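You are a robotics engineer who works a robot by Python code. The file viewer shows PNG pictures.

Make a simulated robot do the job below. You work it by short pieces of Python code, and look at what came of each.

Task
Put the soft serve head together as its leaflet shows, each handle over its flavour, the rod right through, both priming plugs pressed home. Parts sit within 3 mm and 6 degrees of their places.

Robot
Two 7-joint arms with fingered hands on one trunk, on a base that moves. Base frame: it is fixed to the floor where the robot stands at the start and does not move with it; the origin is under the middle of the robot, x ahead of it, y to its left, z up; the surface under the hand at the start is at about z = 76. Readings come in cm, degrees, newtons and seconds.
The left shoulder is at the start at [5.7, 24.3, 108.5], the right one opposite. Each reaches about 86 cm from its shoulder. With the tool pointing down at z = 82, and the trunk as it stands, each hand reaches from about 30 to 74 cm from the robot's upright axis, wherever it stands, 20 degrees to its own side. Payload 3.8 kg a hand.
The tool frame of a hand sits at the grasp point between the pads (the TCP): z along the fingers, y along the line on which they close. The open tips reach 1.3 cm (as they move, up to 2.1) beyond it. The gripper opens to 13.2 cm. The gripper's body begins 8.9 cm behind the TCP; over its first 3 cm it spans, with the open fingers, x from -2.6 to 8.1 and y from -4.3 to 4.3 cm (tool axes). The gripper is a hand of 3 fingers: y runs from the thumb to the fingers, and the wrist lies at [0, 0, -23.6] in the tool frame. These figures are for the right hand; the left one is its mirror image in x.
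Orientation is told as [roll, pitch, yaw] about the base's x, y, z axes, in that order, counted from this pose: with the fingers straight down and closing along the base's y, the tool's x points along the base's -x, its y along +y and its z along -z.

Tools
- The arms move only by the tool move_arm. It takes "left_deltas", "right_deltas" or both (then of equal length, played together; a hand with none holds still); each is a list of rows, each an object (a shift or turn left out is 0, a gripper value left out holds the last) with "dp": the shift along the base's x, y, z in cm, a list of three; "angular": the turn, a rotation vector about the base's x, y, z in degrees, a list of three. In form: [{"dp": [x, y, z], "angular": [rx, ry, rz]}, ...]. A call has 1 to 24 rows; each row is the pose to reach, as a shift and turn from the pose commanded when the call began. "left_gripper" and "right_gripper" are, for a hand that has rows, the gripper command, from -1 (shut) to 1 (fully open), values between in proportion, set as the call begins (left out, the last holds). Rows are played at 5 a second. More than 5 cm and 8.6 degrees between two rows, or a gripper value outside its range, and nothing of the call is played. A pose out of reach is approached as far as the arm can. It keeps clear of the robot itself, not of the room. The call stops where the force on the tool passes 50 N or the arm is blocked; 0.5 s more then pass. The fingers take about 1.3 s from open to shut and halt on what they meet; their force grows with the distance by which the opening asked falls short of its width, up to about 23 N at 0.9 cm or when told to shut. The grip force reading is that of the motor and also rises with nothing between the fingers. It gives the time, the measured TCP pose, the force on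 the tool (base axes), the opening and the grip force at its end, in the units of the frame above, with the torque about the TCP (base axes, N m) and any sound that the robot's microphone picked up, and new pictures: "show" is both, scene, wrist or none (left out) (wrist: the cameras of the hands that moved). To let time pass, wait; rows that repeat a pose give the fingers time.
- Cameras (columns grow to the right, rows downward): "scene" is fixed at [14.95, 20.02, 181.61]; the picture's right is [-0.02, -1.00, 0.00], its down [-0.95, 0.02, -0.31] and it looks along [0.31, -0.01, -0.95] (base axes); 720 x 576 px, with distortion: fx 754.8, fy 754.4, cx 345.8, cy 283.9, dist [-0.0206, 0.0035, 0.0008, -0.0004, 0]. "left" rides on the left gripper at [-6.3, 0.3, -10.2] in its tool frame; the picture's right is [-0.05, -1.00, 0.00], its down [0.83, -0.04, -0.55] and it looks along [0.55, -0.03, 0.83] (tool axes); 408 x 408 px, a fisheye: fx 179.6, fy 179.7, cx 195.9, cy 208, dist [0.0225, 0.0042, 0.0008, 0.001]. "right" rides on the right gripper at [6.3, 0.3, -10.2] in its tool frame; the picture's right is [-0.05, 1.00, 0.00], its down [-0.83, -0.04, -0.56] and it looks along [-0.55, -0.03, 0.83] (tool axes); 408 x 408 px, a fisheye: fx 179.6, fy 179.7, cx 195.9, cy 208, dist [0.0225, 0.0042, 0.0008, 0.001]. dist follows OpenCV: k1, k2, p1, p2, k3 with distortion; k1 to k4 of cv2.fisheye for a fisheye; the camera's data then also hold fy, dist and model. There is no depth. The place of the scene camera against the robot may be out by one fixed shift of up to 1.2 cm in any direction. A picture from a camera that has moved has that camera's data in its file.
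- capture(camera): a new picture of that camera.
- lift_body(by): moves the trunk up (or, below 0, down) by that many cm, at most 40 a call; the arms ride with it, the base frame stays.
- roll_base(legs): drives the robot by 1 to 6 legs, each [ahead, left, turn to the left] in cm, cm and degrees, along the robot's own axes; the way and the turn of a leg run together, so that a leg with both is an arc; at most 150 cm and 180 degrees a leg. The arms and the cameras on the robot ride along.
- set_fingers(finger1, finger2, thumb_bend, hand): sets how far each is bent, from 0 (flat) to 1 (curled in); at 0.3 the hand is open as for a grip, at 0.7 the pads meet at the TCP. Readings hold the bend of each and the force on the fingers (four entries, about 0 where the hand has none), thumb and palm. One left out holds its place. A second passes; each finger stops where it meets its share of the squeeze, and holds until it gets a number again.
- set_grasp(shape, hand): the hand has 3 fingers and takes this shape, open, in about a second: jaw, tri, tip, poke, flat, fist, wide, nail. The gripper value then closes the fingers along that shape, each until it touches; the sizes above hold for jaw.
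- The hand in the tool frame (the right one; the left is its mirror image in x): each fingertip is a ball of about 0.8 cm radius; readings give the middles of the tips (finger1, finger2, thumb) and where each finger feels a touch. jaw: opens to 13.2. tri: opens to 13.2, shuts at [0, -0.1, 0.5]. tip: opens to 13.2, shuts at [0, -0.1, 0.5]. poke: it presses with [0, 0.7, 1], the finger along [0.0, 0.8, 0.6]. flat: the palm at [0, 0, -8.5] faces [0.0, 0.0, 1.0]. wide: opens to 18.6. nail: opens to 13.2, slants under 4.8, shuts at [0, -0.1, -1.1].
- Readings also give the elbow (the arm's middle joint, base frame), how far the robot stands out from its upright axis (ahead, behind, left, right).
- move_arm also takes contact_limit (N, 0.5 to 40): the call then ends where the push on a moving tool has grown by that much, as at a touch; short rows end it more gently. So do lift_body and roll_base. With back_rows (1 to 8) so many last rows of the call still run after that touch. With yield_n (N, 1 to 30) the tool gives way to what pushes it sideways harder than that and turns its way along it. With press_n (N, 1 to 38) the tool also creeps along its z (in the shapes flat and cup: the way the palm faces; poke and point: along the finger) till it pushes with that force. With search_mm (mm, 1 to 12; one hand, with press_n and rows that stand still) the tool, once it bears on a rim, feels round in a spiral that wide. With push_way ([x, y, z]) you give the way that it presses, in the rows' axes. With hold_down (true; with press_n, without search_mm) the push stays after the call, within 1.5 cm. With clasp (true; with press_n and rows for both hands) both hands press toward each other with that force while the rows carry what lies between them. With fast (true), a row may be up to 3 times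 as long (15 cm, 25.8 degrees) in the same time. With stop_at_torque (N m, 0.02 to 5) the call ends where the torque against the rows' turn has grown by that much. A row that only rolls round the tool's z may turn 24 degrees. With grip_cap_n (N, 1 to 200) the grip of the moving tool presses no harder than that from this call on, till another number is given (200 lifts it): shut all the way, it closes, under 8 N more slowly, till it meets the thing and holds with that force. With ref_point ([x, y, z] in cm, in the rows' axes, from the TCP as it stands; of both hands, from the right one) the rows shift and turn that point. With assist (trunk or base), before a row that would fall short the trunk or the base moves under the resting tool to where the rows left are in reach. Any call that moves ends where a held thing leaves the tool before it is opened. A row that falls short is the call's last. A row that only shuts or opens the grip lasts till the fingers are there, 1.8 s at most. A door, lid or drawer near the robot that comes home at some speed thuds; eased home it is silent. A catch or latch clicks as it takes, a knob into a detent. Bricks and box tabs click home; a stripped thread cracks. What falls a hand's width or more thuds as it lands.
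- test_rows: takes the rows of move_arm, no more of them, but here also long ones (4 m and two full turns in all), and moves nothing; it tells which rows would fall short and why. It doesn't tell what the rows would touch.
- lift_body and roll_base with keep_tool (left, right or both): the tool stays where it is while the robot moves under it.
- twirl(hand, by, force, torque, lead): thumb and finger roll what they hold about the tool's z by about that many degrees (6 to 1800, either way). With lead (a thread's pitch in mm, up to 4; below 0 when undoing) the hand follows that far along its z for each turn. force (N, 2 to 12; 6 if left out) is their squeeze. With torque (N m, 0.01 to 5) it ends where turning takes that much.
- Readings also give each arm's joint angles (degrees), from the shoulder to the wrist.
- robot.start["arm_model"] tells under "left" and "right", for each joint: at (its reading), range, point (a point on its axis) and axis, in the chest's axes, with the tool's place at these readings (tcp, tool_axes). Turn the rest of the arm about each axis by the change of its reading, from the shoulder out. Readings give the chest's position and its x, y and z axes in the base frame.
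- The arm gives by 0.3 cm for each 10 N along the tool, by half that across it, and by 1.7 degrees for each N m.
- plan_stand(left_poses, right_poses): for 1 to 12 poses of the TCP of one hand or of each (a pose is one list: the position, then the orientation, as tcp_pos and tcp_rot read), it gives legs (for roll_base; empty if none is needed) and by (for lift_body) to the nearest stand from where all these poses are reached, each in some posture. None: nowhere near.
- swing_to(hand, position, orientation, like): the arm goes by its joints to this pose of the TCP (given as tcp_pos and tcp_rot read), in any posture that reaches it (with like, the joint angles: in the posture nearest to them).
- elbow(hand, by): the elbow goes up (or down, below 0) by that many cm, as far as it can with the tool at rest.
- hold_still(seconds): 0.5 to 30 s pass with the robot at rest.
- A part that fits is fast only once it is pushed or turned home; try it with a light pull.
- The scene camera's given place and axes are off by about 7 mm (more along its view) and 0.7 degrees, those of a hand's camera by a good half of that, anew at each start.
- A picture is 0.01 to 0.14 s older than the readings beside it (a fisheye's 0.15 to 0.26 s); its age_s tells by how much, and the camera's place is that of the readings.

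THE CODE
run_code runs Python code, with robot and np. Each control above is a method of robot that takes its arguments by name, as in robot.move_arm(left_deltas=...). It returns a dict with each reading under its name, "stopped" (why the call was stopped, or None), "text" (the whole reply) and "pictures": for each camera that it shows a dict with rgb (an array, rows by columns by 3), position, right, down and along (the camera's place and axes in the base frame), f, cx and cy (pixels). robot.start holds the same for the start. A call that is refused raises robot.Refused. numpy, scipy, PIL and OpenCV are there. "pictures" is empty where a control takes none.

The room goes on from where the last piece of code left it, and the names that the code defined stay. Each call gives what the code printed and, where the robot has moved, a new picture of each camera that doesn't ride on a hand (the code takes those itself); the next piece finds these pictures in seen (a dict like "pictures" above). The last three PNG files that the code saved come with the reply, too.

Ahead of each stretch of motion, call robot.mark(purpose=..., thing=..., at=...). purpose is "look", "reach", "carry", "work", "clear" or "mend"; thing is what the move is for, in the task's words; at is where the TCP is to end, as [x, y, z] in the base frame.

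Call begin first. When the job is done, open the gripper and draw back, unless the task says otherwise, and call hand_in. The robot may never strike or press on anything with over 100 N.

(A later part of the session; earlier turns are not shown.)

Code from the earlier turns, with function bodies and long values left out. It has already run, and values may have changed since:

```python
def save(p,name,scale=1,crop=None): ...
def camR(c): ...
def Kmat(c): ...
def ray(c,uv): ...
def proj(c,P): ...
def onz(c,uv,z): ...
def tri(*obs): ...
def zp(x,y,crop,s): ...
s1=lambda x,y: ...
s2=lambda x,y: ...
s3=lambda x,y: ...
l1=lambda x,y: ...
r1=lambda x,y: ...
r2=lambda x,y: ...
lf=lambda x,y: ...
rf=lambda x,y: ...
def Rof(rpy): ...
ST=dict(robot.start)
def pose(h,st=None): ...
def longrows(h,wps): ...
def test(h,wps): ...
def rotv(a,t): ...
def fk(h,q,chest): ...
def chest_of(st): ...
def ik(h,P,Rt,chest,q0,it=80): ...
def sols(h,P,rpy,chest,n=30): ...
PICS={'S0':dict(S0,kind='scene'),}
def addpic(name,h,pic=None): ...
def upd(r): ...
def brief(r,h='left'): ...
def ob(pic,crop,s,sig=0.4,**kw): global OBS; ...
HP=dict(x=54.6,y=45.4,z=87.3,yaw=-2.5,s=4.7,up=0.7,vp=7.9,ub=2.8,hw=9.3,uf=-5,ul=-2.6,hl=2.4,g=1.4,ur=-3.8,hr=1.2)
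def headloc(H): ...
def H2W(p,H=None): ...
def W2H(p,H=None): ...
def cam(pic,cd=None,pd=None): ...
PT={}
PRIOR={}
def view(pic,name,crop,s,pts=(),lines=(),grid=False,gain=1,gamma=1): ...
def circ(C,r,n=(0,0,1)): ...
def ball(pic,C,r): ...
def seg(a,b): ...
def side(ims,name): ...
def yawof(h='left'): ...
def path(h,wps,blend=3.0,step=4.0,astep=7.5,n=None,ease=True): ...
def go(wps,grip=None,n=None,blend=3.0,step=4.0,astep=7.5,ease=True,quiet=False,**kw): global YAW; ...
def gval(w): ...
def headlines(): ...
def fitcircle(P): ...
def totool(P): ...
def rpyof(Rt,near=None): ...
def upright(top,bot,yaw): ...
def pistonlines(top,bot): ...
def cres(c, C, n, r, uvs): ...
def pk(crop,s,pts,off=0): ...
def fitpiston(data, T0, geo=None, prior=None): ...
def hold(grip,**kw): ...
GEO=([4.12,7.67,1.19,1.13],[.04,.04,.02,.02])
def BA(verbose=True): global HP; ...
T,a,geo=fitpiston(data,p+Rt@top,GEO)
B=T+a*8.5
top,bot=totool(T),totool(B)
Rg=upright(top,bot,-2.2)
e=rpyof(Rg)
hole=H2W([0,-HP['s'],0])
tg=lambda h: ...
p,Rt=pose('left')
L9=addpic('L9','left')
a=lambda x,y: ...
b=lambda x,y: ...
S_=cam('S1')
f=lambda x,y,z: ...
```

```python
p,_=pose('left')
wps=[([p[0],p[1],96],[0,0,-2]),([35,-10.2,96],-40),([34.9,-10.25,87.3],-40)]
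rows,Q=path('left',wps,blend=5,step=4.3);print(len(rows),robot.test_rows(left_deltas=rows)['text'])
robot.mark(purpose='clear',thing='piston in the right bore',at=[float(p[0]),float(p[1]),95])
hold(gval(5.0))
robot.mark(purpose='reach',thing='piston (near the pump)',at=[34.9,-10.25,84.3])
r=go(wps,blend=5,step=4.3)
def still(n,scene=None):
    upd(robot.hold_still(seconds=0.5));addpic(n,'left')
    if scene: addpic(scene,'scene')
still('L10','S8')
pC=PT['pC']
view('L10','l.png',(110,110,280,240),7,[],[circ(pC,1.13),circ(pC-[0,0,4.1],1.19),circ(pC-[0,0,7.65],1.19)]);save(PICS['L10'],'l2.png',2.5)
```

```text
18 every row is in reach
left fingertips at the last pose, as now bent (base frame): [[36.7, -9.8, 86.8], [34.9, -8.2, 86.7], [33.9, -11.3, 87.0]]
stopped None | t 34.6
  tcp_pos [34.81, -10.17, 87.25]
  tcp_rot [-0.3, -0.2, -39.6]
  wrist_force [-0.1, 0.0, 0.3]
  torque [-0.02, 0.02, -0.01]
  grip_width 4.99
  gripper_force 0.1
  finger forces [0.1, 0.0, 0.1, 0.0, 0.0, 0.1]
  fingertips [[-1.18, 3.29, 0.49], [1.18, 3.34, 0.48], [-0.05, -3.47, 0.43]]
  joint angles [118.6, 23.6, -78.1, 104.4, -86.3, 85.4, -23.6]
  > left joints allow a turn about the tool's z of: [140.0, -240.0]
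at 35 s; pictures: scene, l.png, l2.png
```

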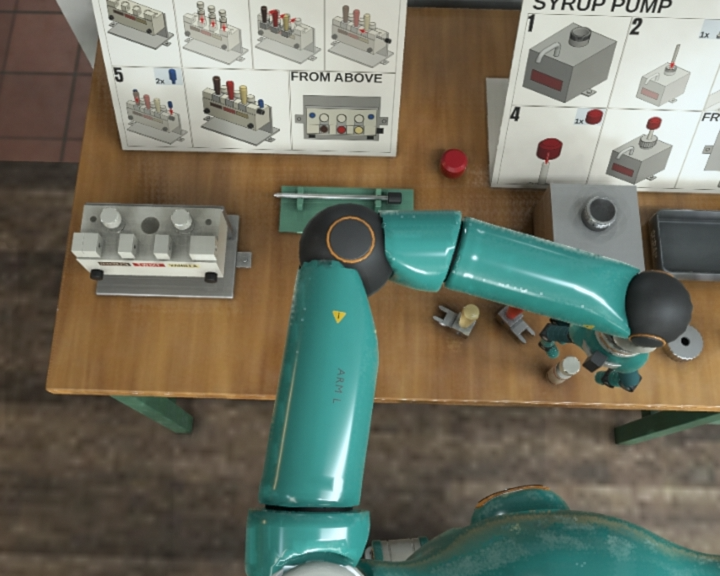

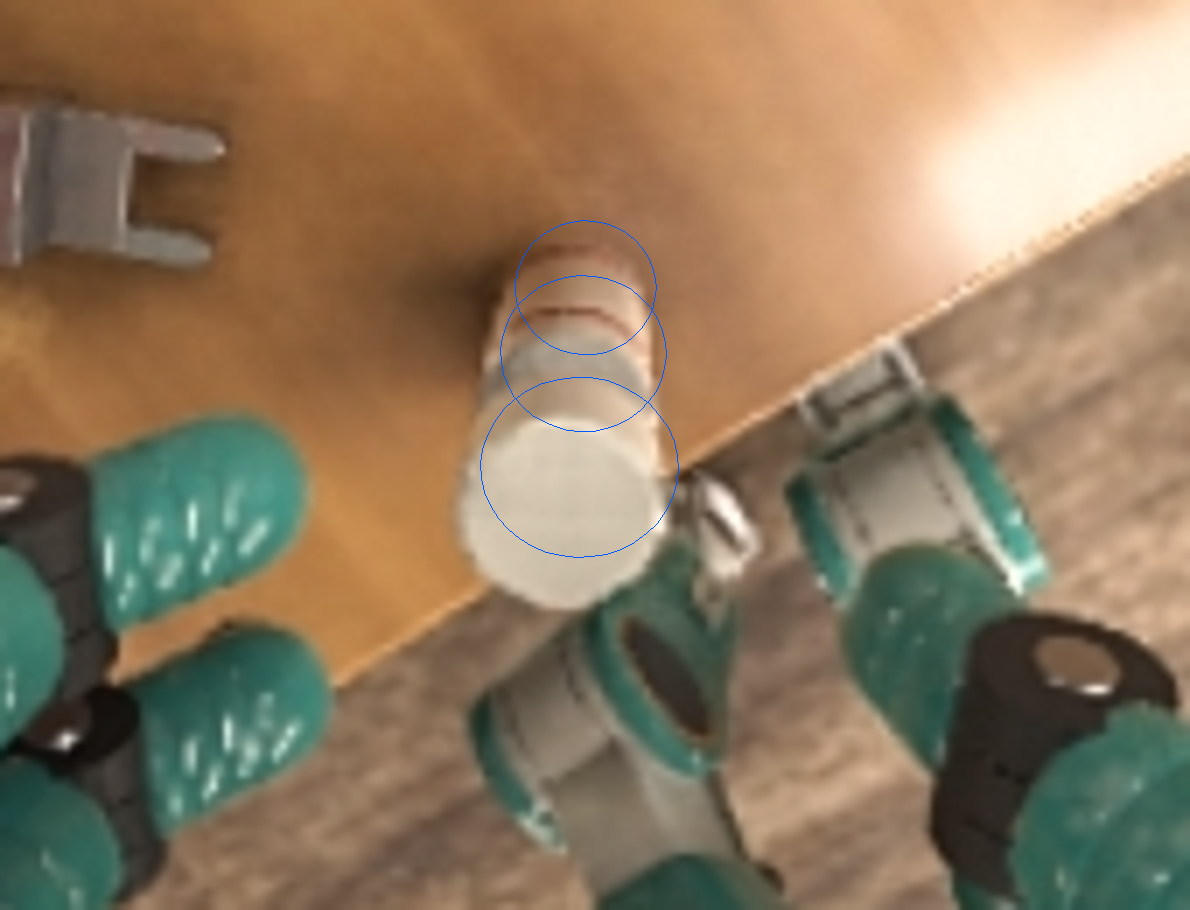

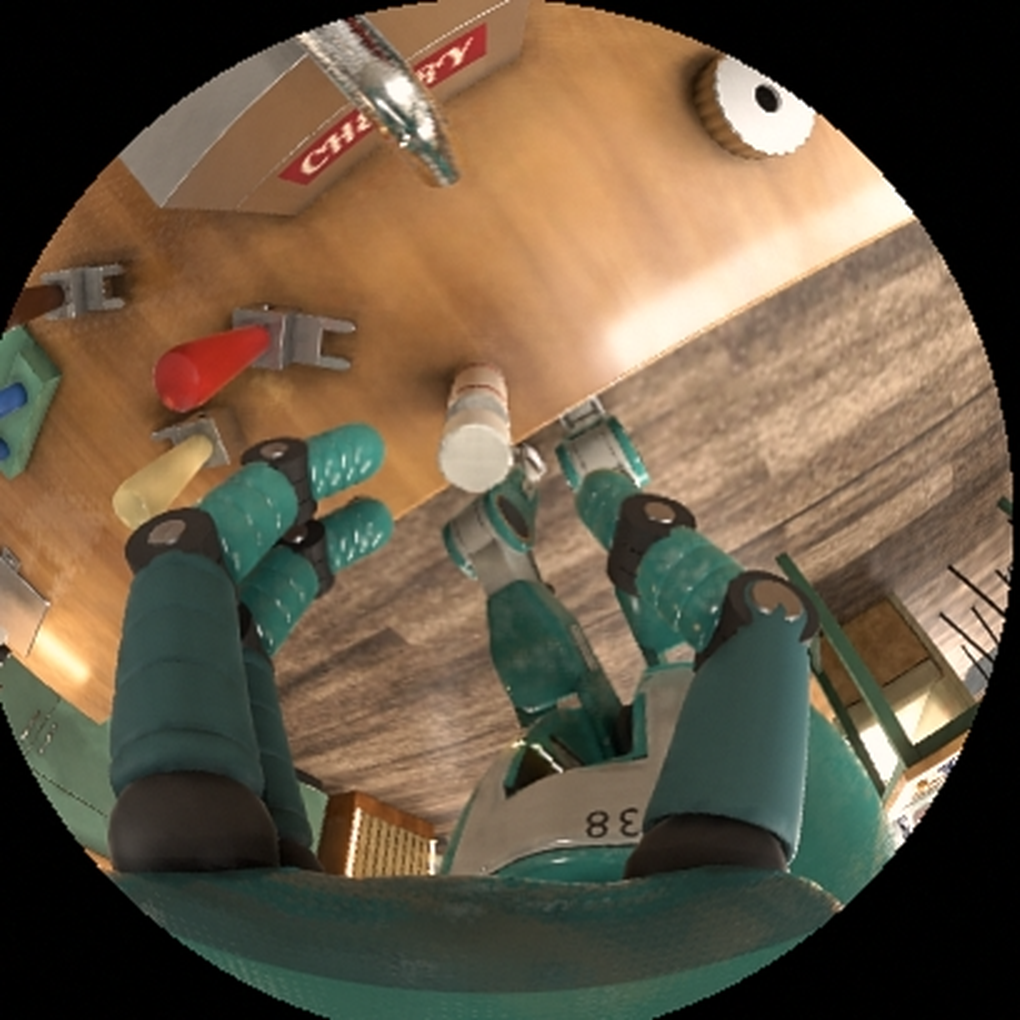

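```python
ob('L10',(110,110),7,pC=(561,513))
ob('L10',(0,0),2.5,.6,pumpFL=(161,206));ob('R0',(80,150),9,pumpFL=(552,415));ob('S1',(520,170),6,pumpFL=(217,632))
PRIOR['pC']=(np.array([35,-10,84.6]),np.array([5,5,.12]))
BA()
pC=PT['pC']
view('L10','l.png',(50,100,160,220),9);view('L10','l2.png',(150,130,240,210),9,[],[circ(pC,1.13),circ(pC-[0,0,4.1],1.19),circ(pC-[0,0,7.65],1.19)]);view('S8','s.png',(60,190,250,300),6,[],[circ(H2W([0,v,3.25]),1.13) for v in(4.6,-4.6)])
```

```text
{'x': 53.78, 'y': 45.34, 'z': 87.79, 'yaw': -2.06, 's': 4.6, 'up': 0.7, 'vp': 7.71, 'ub': 2.7, 'hw': 9.17, 'uf': -4.69, 'ul': -2.15, 'hl': 2.18, 'g': 1.42, 'ur': -3.42, 'hr': 1.12} sd [0.11 0.09 0.13 0.1 ]
[ 0.2   0.1   0.11 -0.29 -0.23  0.04] [0.1  0.12 0.13 0.11 0.08 0.09] [-0.09 -0.21  0.65 -0.32  0.06 -0.56]
rms 0.3505198333603039 [('L0', 'l0FR', [-1.4, -0.9]), ('L0', 'plug2', [1.0, 0.1]), ('L1', 'l0FR', [-0.1, -1.5]), ('L1', 'l1FR', [-1.1, -0.2]), ('L1', 'plug2', [1.1, 0.1]), ('L3', 'b1FR', [1.5, -0.1]), ('R0', 'pA', [0.4, 1.1]), ('S2', 'pA2', [1.1, 0.1])]
{'pA': [43.3, 43.88, 84.61], 'tabc': [33.86, 61.62, 75.64], 'trayBL': [64.58, 28.91, 76.64], 'trayFL': [57.19, 29.12, 76.56], 'rodtip': [62.23, 29.8, 78.56], 'plateFR': [47.06, 35.69, 76.5], 'plug1': [55.28, 17.76, 80.41], 'plug2': [54.99, 11.76, 80.46], 'knob': [61.59, 11.99, 78.53], 'pC': [34.9, -9.84, 84.6], 'brown': [55.01, 3.23, 83.83], 'red': [43.57, -3.95, 84.41], 'yel': [42.31, 2.76, 84.47], 'pA2': [43.19, 43.71, 84.56], 'plateBR': [59.82, 35.22, 76.67], 'trayBR': [63.89, 8.87, 76.5], 'pB': [65.58, 35.27, 84.67], 'pumpFL': [46.69, -8.51, 86.27]}
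{'L0': [-0.04, 0.05, 0.01], 'L1': [-0.03, -0.01, 0.07], 'L10': [0.01, -0.02, 0.0], 'L2': [0.07, -0.0, 0.05], 'L3': [0.14, 0.01, -0.04], 'L4': [-0.08, -0.01, 0.02], 'L5': [-0.06, -0.03, -0.09], 'L6': [-0.06, -0.02, 0.21], 'L8b': [-0.01, -0.01, 0.01], 'R0': [-0.01, 0.01, -0.01], 'R1': [0.03, 0.25, 0.04]}
at 35 s; pictures: l.png, l2.png, s.png
```

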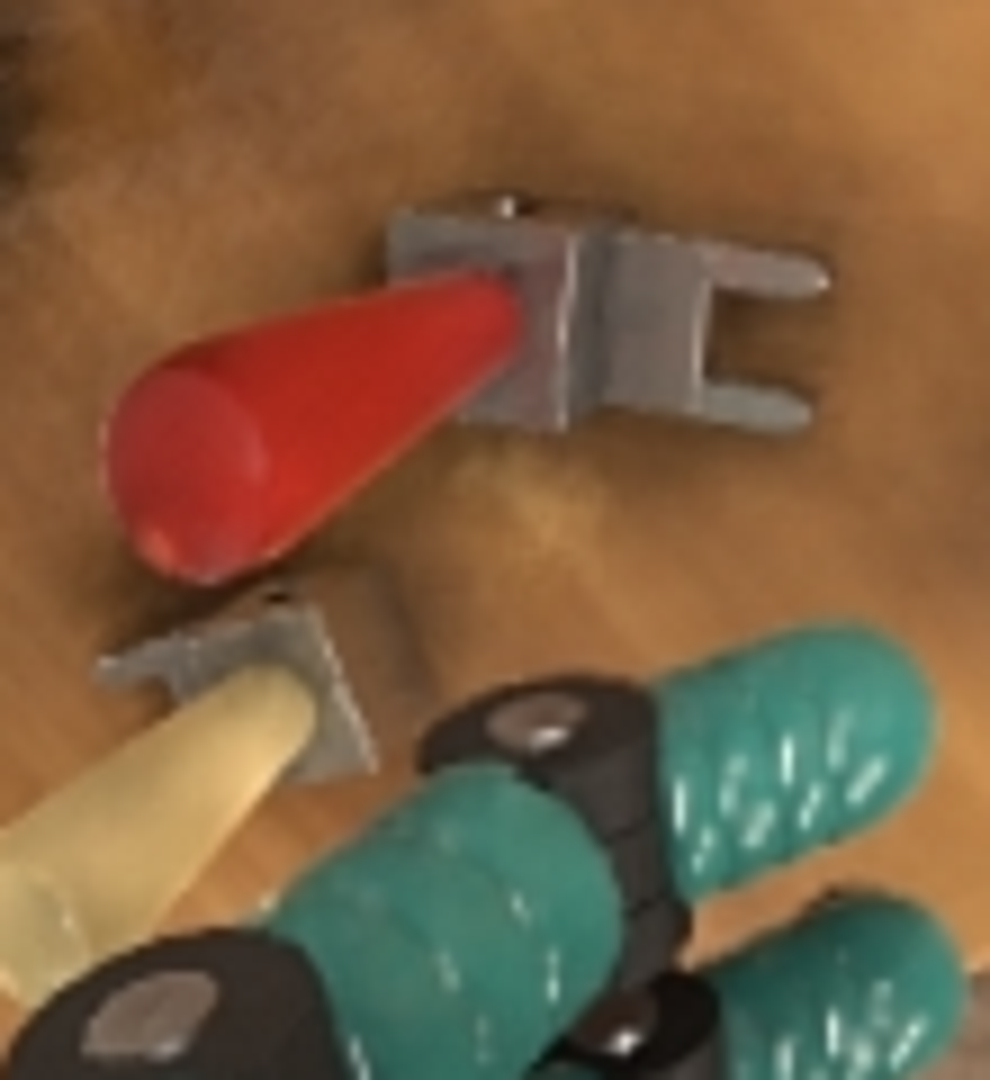

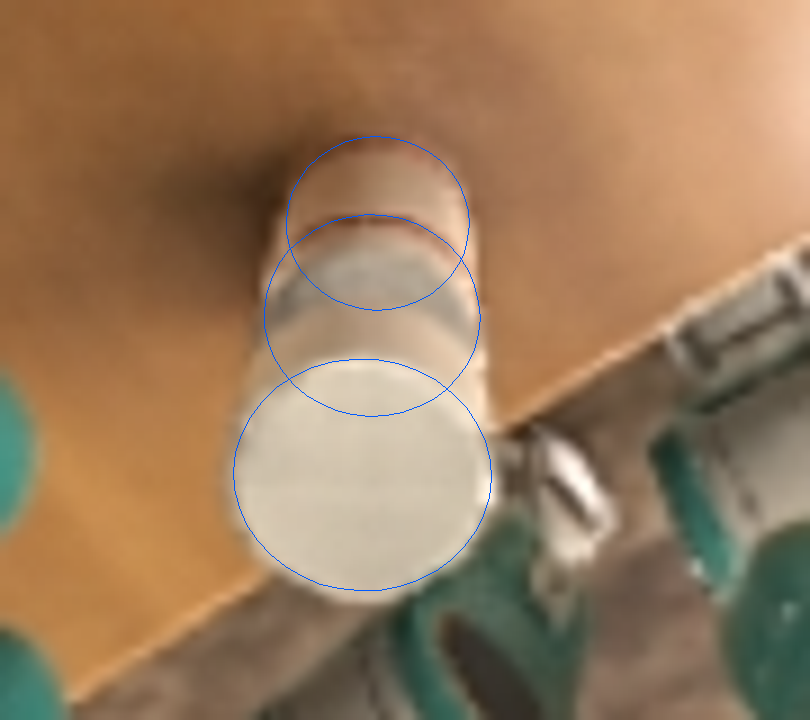

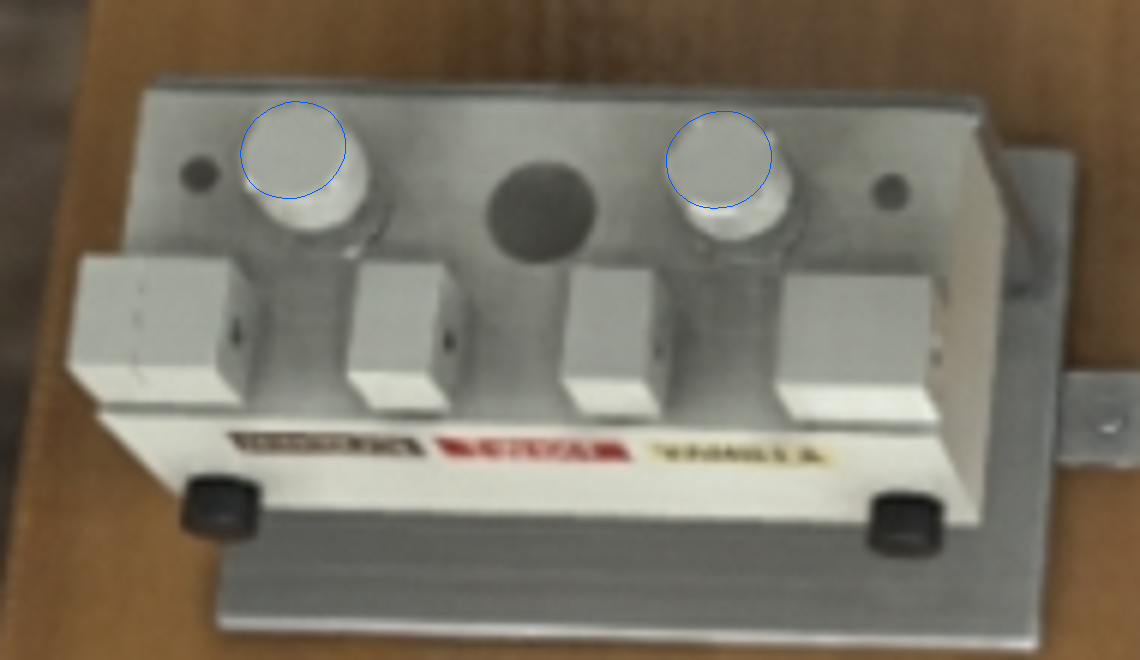

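```python
tgt=pC-Rof([0,0,-40])@[.05,.22,-.3];print(tgt)
r=go([(tgt,-40)],step=2.5,quiet=True)
r=hold(-1);brief(r);print(fitcircle(ST['left_touch']))
L11=addpic('L11','left');addpic('S9','scene')
ln=[circ(pC,1.13),circ(pC-[0,0,4.1],1.19),circ(pC-[0,0,7.65],1.19)]
side([view('L11',None,(160,140,220,230),11,[],ln),view('S9',None,(540,345,590,395),10,[],ln)],'l.png')
```

```text
[ 34.79 -10.05  84.3 ]
stopped None | t 38.1
  tcp_pos [34.91, -10.01, 84.28]
  tcp_rot [-0.1, -0.3, -40.2]
  wrist_force [0.5, 0.0, 0.5]
  torque [0.02, -0.02, 0.02]
  grip_width 1.57
  gripper_force 16.1
  finger forces [4.8, 7.9, 0.0, 0.1, 12.0, 0.0]
  fingertips [[-1.23, 1.63, 0.47], [1.19, 1.79, 0.58], [-0.02, -1.33, 0.41]]
  joint angles [116.1, 22.8, -80.7, 104.6, -89.9, 83.3, -23.6]
  > left_mean force: [0.01, 0.01, 0.27]
  > left_touch: [[-0.74, 1.36, 0.54], [0.93, 1.34, 0.5], [0.12, -0.82, 0.41]]
  > right_mean force: [-0.16, -0.04, 0.17]
  > left joints allow a turn about the tool's z of: [140.0, -190.0]
(array([0.08, 0.43]), np.float64(1.245924701768524))
at 38 s; pictures: scene, l.png
```

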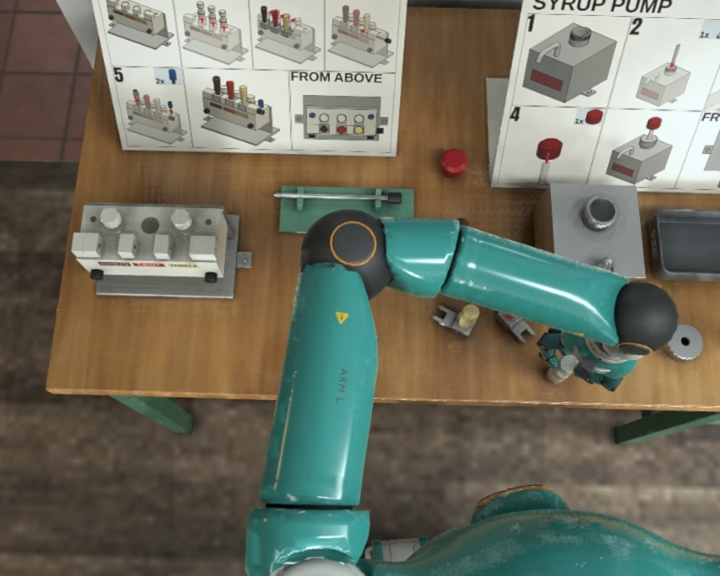

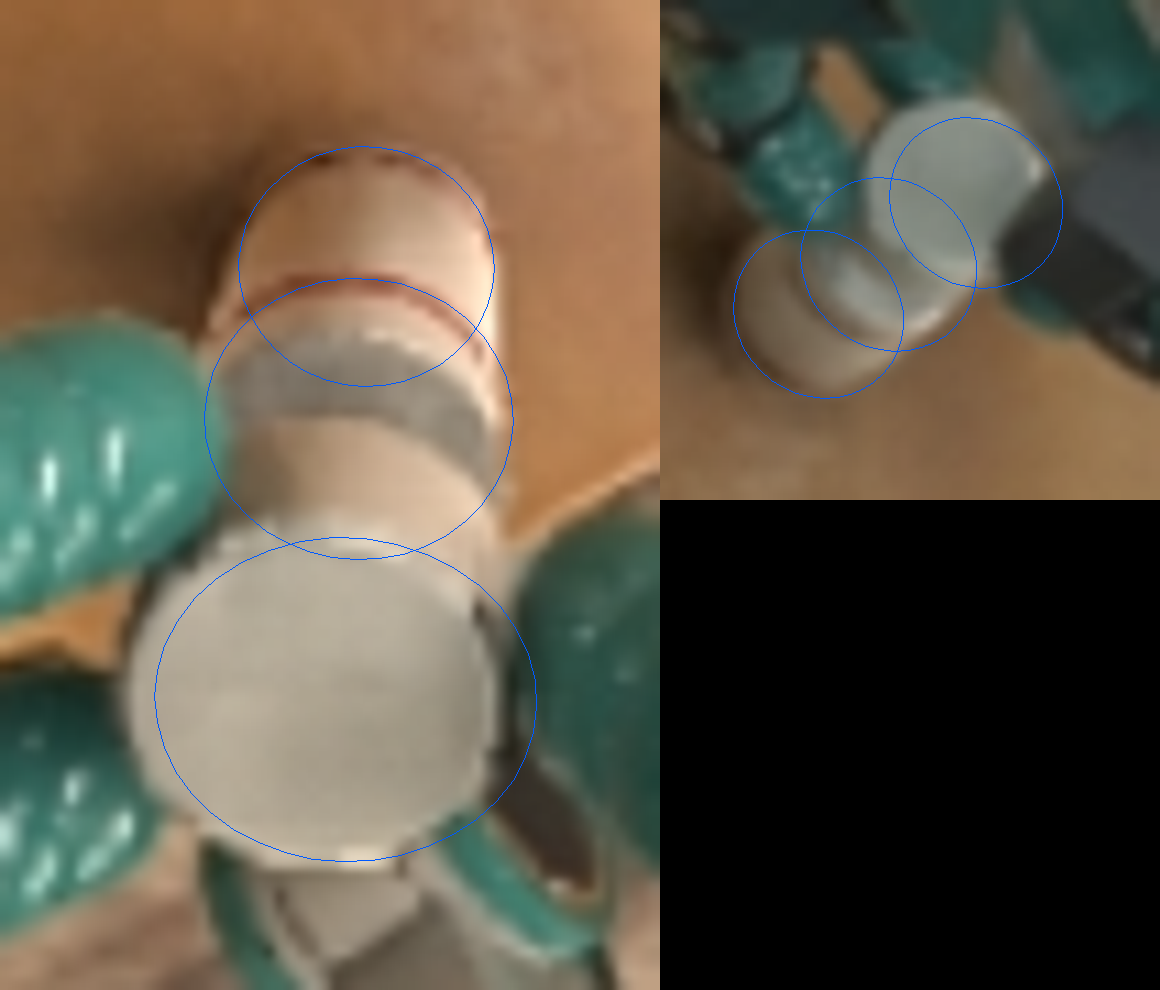

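```python
top=np.array([.03,.36,-.35]);bot=np.array([.08,.1,8.15])
Rg=upright(top,bot,-82);e=rpyof(Rg);hole=H2W([0,0,0]);tg=lambda h:hole+[0,0,h]-Rg@bot;print(e,tg(.8))
p,_=pose('left');tgt=tg(.8)
wps=[([p[0],p[1]+1,99],-40),([tgt[0]-3,tgt[1]-7,101.2],e),([tgt[0],tgt[1],101.2],e),(tgt,e)]
rows,Q=path('left',wps,blend=4,step=4.3);print(len(rows),Q[-7:]);t=robot.test_rows(left_deltas=rows+longrows('left',[(tg(-5.5),e)])[:24-len(rows)])['text'];print(t)
```

```text
[  1.75  -0.34 -82.01] [53.44 45.26 96.74]
20 [[ 47.52  29.38 100.79   1.42  -0.27 -74.11]
 [ 48.76  33.17 100.96   1.56  -0.3  -77.48]
 [ 50.04  36.95 101.12   1.69  -0.32 -80.49]
 [ 51.48  40.67 101.2    1.75  -0.34 -81.92]
 [ 53.01  44.28 100.7    1.75  -0.34 -82.01]
 [ 53.44  45.26  98.14   1.75  -0.34 -82.01]
 [ 53.44  45.26  96.74   1.75  -0.34 -82.01]]
every row is in reach
left fingertips at the last pose, as now bent (base frame): [[55.2, 44.3, 90.0], [55.0, 46.7, 90.0], [52.0, 45.1, 90.0]]
at 38 s; pictures: scene
```

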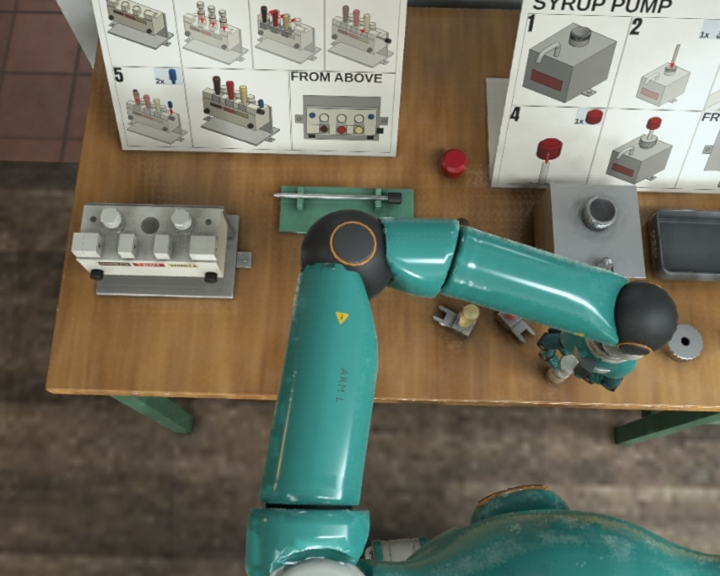

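```python
robot.mark(purpose='carry',thing='piston into the middle bore',at=[float(v) for v in tg(-5.3)])
r=go(wps,blend=4,step=4.3)
still('L12','S10')
side([view('L12',None,(160,138,220,225),11,gamma=1.2),view('S10',None,(115,175,170,240),10)],'l.png')
view('L12','l2.png',(130,50,280,240),6,[],headlines()+pistonlines(top,bot));view('L12','l3.png',(130,50,280,240),6,gamma=1.5)
```

```text
stopped None | t 42.6
  tcp_pos [53.51, 45.39, 96.67]
  tcp_rot [2.0, -0.1, -82.0]
  wrist_force [-1.5, 1.0, -0.2]
  torque [-0.04, 0.01, -0.02]
  grip_width 1.4
  gripper_force 22.7
  finger forces [9.3, 14.9, 0.0, 0.1, 21.2, 0.1]
  fingertips [[-1.21, 1.36, 0.41], [1.19, 1.79, 0.58], [0.05, -1.26, 0.37]]
  joint angles [96.0, 89.5, -59.1, 82.4, -82.7, 97.1, -154.4]
  > left_touch: [[-0.68, 1.19, 0.48], [0.91, 1.42, 0.4], [0.1, -0.79, 0.36]]
  > left joints allow a turn about the tool's z of: [10.0, -320.0]
at 43 s; pictures: scene, l.png, l2.png, l3.png
```

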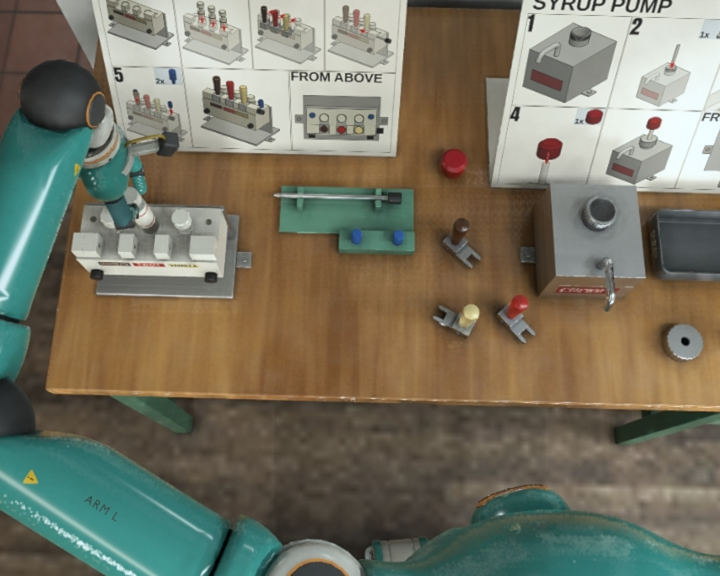

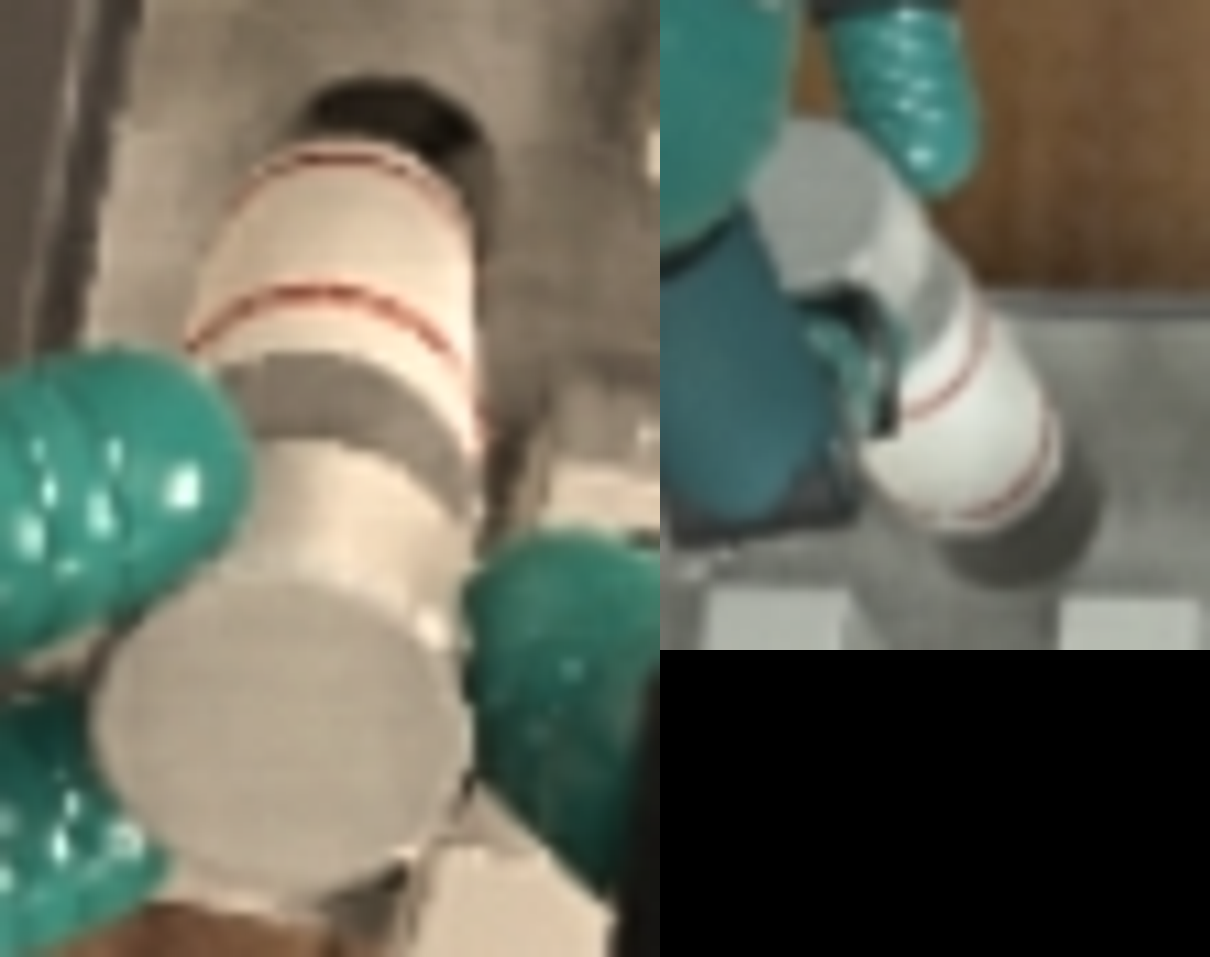

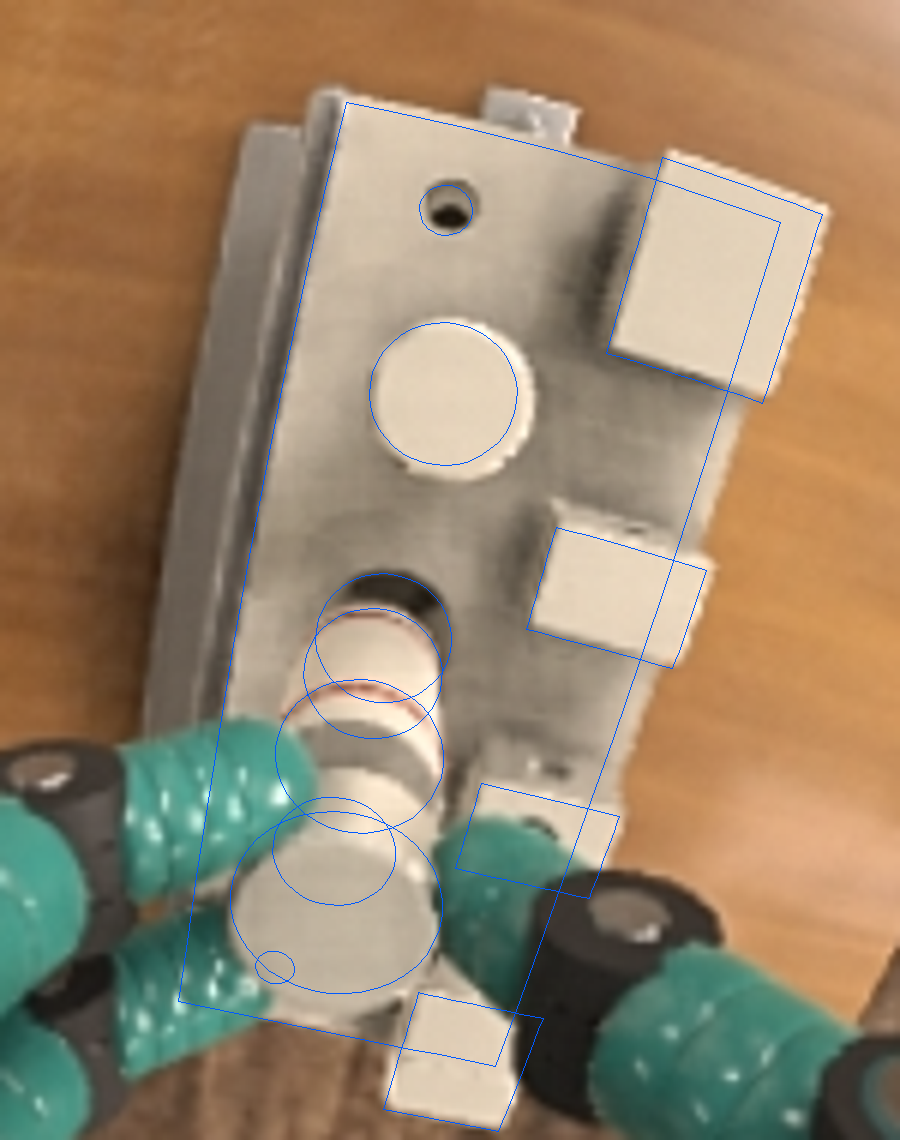

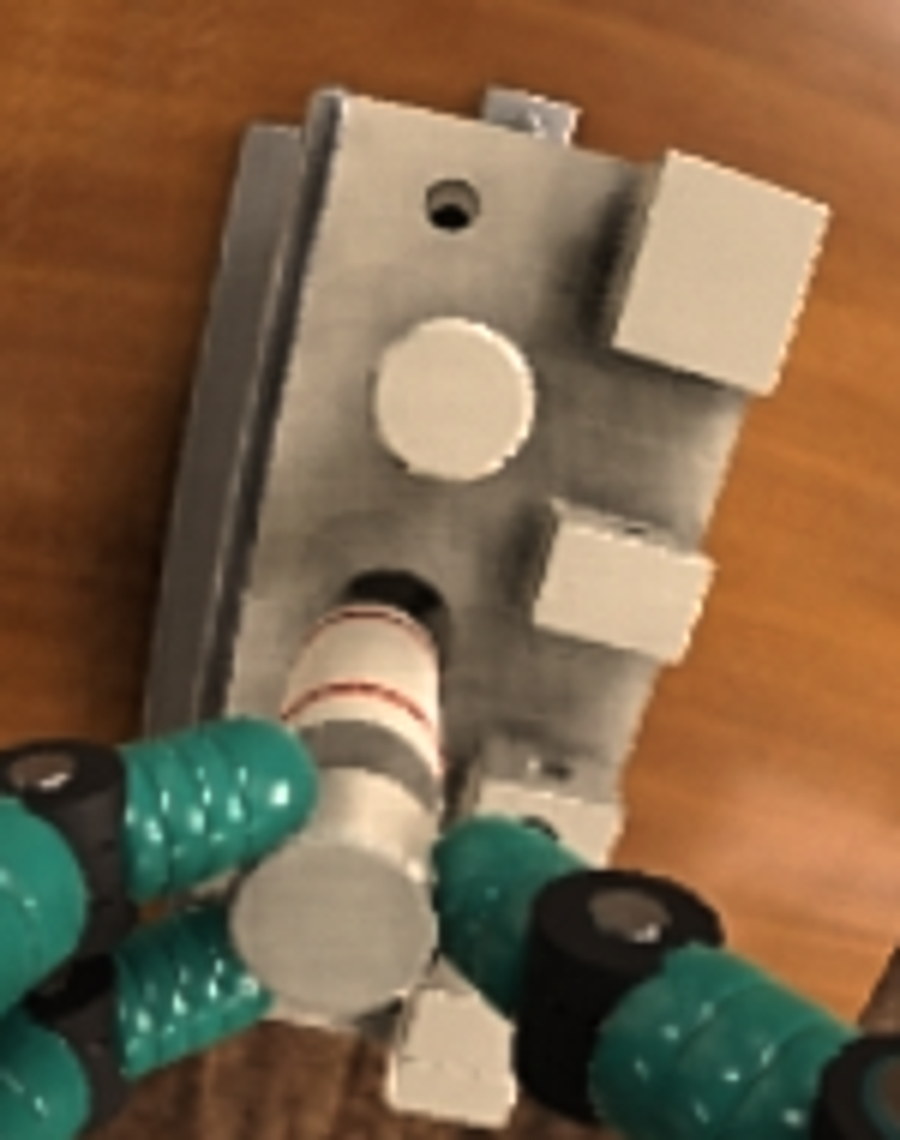

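```python
ob('L12',(130,50),6,pr=(452,205),TBR=(349,96),l3BR=(672,151),l3FR=(830,209),l3BL=(615,346),l3FL=(770,396),l2BL=(534,623),l2FL=(680,661),l2FR=(714,566),l2BR=(563,522),l0BL=(390,1105),l0FL=(503,1126),l0BR=(423,988),r1R=(556,769),plateBR=(249,125))
BA()
cL,cS=(160,138),(115,175)
data=[('L12','r1',pk(cL,11,[(250,190),(290,165),(340,157),(390,170),(435,203)])),
('L12','r2',pk(cL,11,[(195,345),(230,313),(275,296),(320,291),(370,301),(415,326),(455,365)])),
('L12','top',pk(cL,11,[(92,725),(115,655),(190,598),(290,580),(390,610),(455,675),(466,740),(430,830),(300,895),(200,870),(125,810)])),
('S10','r1',pk(cS,10,[(945,522),(985,518),(1020,495),(1043,460),(1048,425)],660)),
('S10','r2',pk(cS,10,[(905,412),(945,397),(975,360),(985,320)],660))]
p,Rt=pose('left');T,a,geo=fitpiston(data,p+Rt@top,GEO)
B=T+a*8.5;print('bottom in head',W2H(B),'top in head',W2H(T),'tool',totool(T),totool(B))
```

```text
{'x': 53.67, 'y': 45.33, 'z': 87.8, 'yaw': -2.07, 's': 4.6, 'up': 0.7, 'vp': 7.7, 'ub': 2.7, 'hw': 9.17, 'uf': -4.69, 'ul': -2.15, 'hl': 2.18, 'g': 1.42, 'ur': -3.42, 'hr': 1.12} sd [0.04 0.04 0.14 0.09]
[ 0.2   0.19  0.18 -0.29 -0.23  0.04] [0.04 0.08 0.11 0.1  0.07 0.08] [-0.08 -0.08  0.73 -0.3   0.04 -0.56]
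rms 0.34341794929463343 [('L0', 'l0FR', [-1.4, -0.9]), ('L0', 'plug2', [1.0, 0.1]), ('L1', 'l0FR', [-0.1, -1.5]), ('L1', 'l1FR', [-1.1, -0.2]), ('L1', 'plug2', [1.1, 0.1]), ('L3', 'b1FR', [1.5, -0.1]), ('R0', 'pA', [0.4, 1.1]), ('R0', 'plug1', [-0.4, 1.0]), ('S2', 'pA2', [1.1, -0.0])]
{'pA': [43.2, 43.87, 84.63], 'tabc': [33.77, 61.59, 75.66], 'trayBL': [64.47, 28.92, 76.66], 'trayFL': [57.08, 29.13, 76.58], 'rodtip': [62.12, 29.81, 78.57], 'plateFR': [46.96, 35.69, 76.53], 'plug1': [55.17, 17.77, 80.43], 'plug2': [54.89, 11.78, 80.47], 'knob': [61.47, 12.01, 78.55], 'pC': [34.81, -9.79, 84.61], 'brown': [54.9, 3.26, 83.84], 'red': [43.47, -3.91, 84.42], 'yel': [42.21, 2.8, 84.48], 'pA2': [43.1, 43.7, 84.58], 'plateBR': [59.72, 35.23, 76.7], 'trayBR': [63.78, 8.9, 76.52], 'pB': [65.46, 35.27, 84.68], 'pumpFL': [46.59, -8.46, 86.28]}
{'L0': [-0.04, 0.05, 0.01], 'L1': [-0.02, -0.01, 0.07], 'L10': [0.01, -0.02, 0.0], 'L12': [0.01, 0.01, -0.0], 'L2': [0.07, -0.0, 0.05], 'L3': [0.14, 0.01, -0.03], 'L4': [-0.08, -0.02, 0.02], 'L5': [-0.05, -0.03, -0.09], 'L6': [-0.07, -0.02, 0.21], 'L8b': [-0.01, -0.01, 0.01], 'R0': [-0.01, 0.01, -0.01], 'R1': [0.03, 0.28, 0.04]}
top [53.8  45.78 97.2 ] tilt [ 1.14 -0.6 ] geo [4.17 7.67 1.21 1.1 ] rms px 0.2622154103189108 sd [0.01 0.04 0.06 0.   0.01 0.03 0.04 0.01 0.01]
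bottom in head [0.28 0.37 0.91] top in head [0.11 0.45 9.4 ] tool [ 0.36  0.38 -0.52] [0.26 0.24 7.98]
at 43 s; pictures: none, as the robot has not moved
```

```python
top,bot=totool(T),totool(B)
Rg=upright(top,bot,-91);e=rpyof(Rg);hole=H2W([0,0,0]);tg=lambda h:hole+[0,0,h]-Rg@bot;print(e,tg(.5))
r=go([(tg(.55),e),(tg(-5.8),e)],blend=.15,step=.8,astep=3,contact_limit=6)
p,Rt=pose('left');print('bottom in head',W2H(p+Rt@bot),W2H(p+Rt@top))
L13=addpic('L13','left');save(L13,'l.png',2.5)
```

```text
[  0.95   0.65 -90.99] [53.3  44.98 96.27]
stopped stopped in row 6 (left hand): the force on the tool changed by as much as was asked; the commanded pose now lies on the row's line, as far along as the tool got | t 45.0
  tcp_pos [53.07, 44.84, 95.64]
  tcp_rot [0.8, 0.5, -90.8]
  wrist_force [-0.2, 0.5, 0.9]
  torque [0.0, 0.0, -0.01]
  grip_width 1.4
  gripper_force 23.0
  finger forces [9.6, 16.6, 0.0, 0.1, 22.5, 0.0]
  fingertips [[-1.17, 1.49, 0.52], [1.19, 1.79, 0.58], [0.05, -1.26, 0.37]]
  joint angles [94.7, 88.9, -58.9, 83.2, -83.0, 97.0, -162.1]
  > left_touch: [[-0.72, 1.14, 0.5], [0.89, 1.24, 0.49], [0.09, -0.7, 0.45]]
  > left joints allow a turn about the tool's z of: [10.0, -330.0]
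  > stopped in row 6 (left hand): the force on the tool changed by as much as was asked; the commanded pose now lies on the row's line, as far along as the tool got
bottom in head [-0.24 -0.17 -0.13] [-0.22 -0.15  8.37]
at 45 s; pictures: scene, l.png
```

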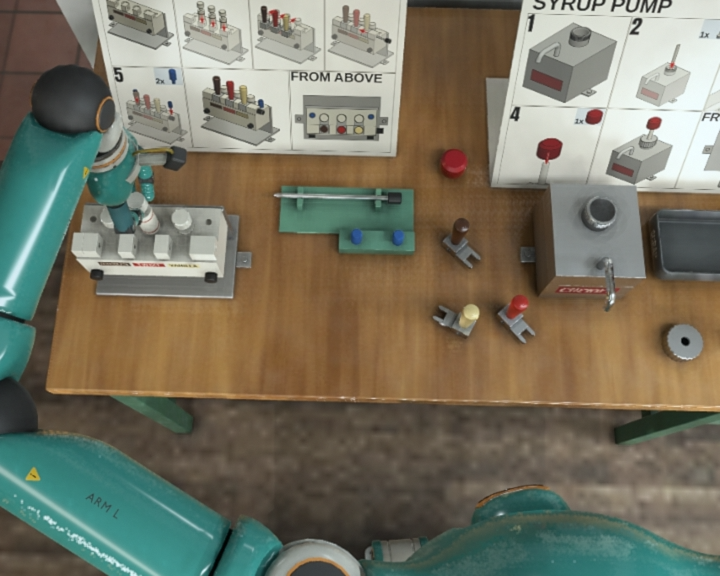

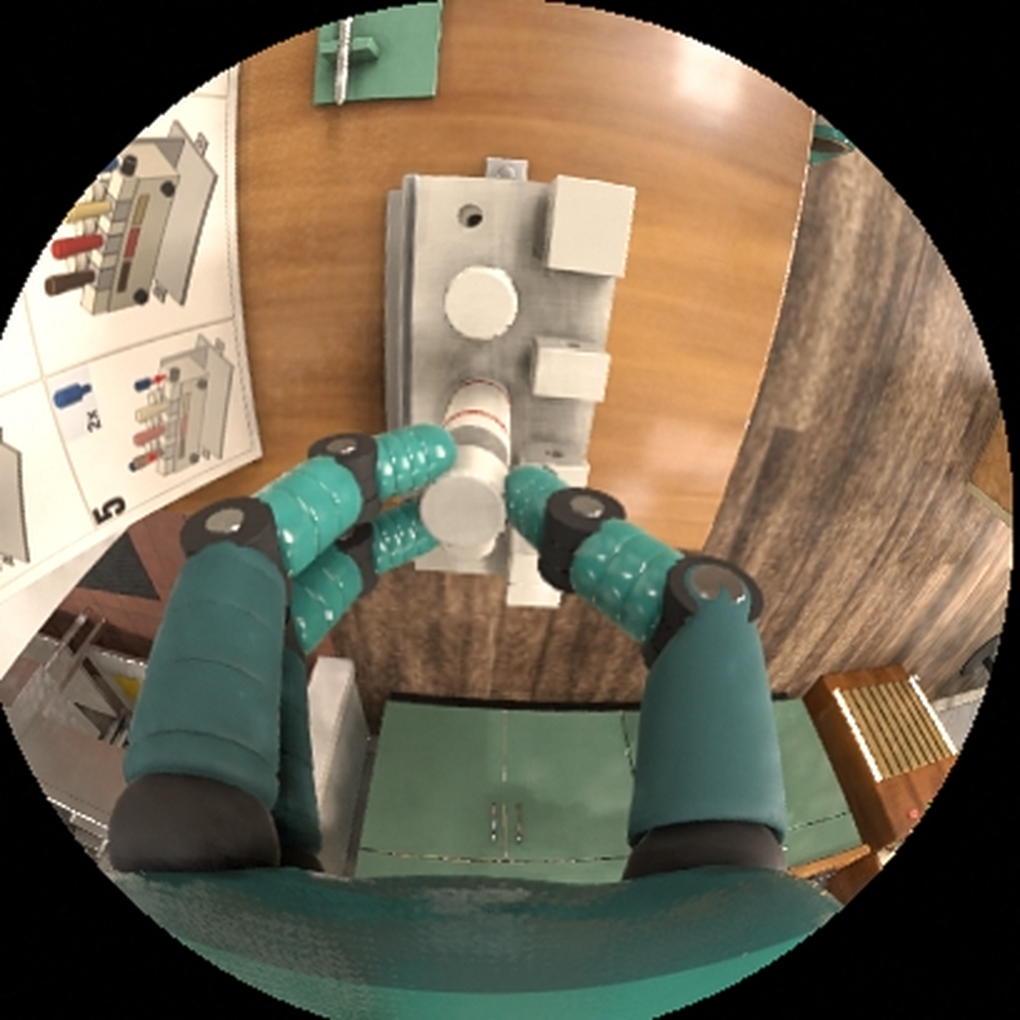

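```python
addpic('S11','scene')
side([view('L13',None,(160,138,220,225),11,gamma=1.2),view('S11',None,(115,175,170,240),10)],'l.png')
view('L13','l3.png',(140,50,270,250),6,gamma=1.5)
view('L13','l2.png',(140,50,270,250),6,[],headlines()+pistonlines(top,bot))
```

```text
at 45 s; pictures: l.png, l3.png, l2.png
```

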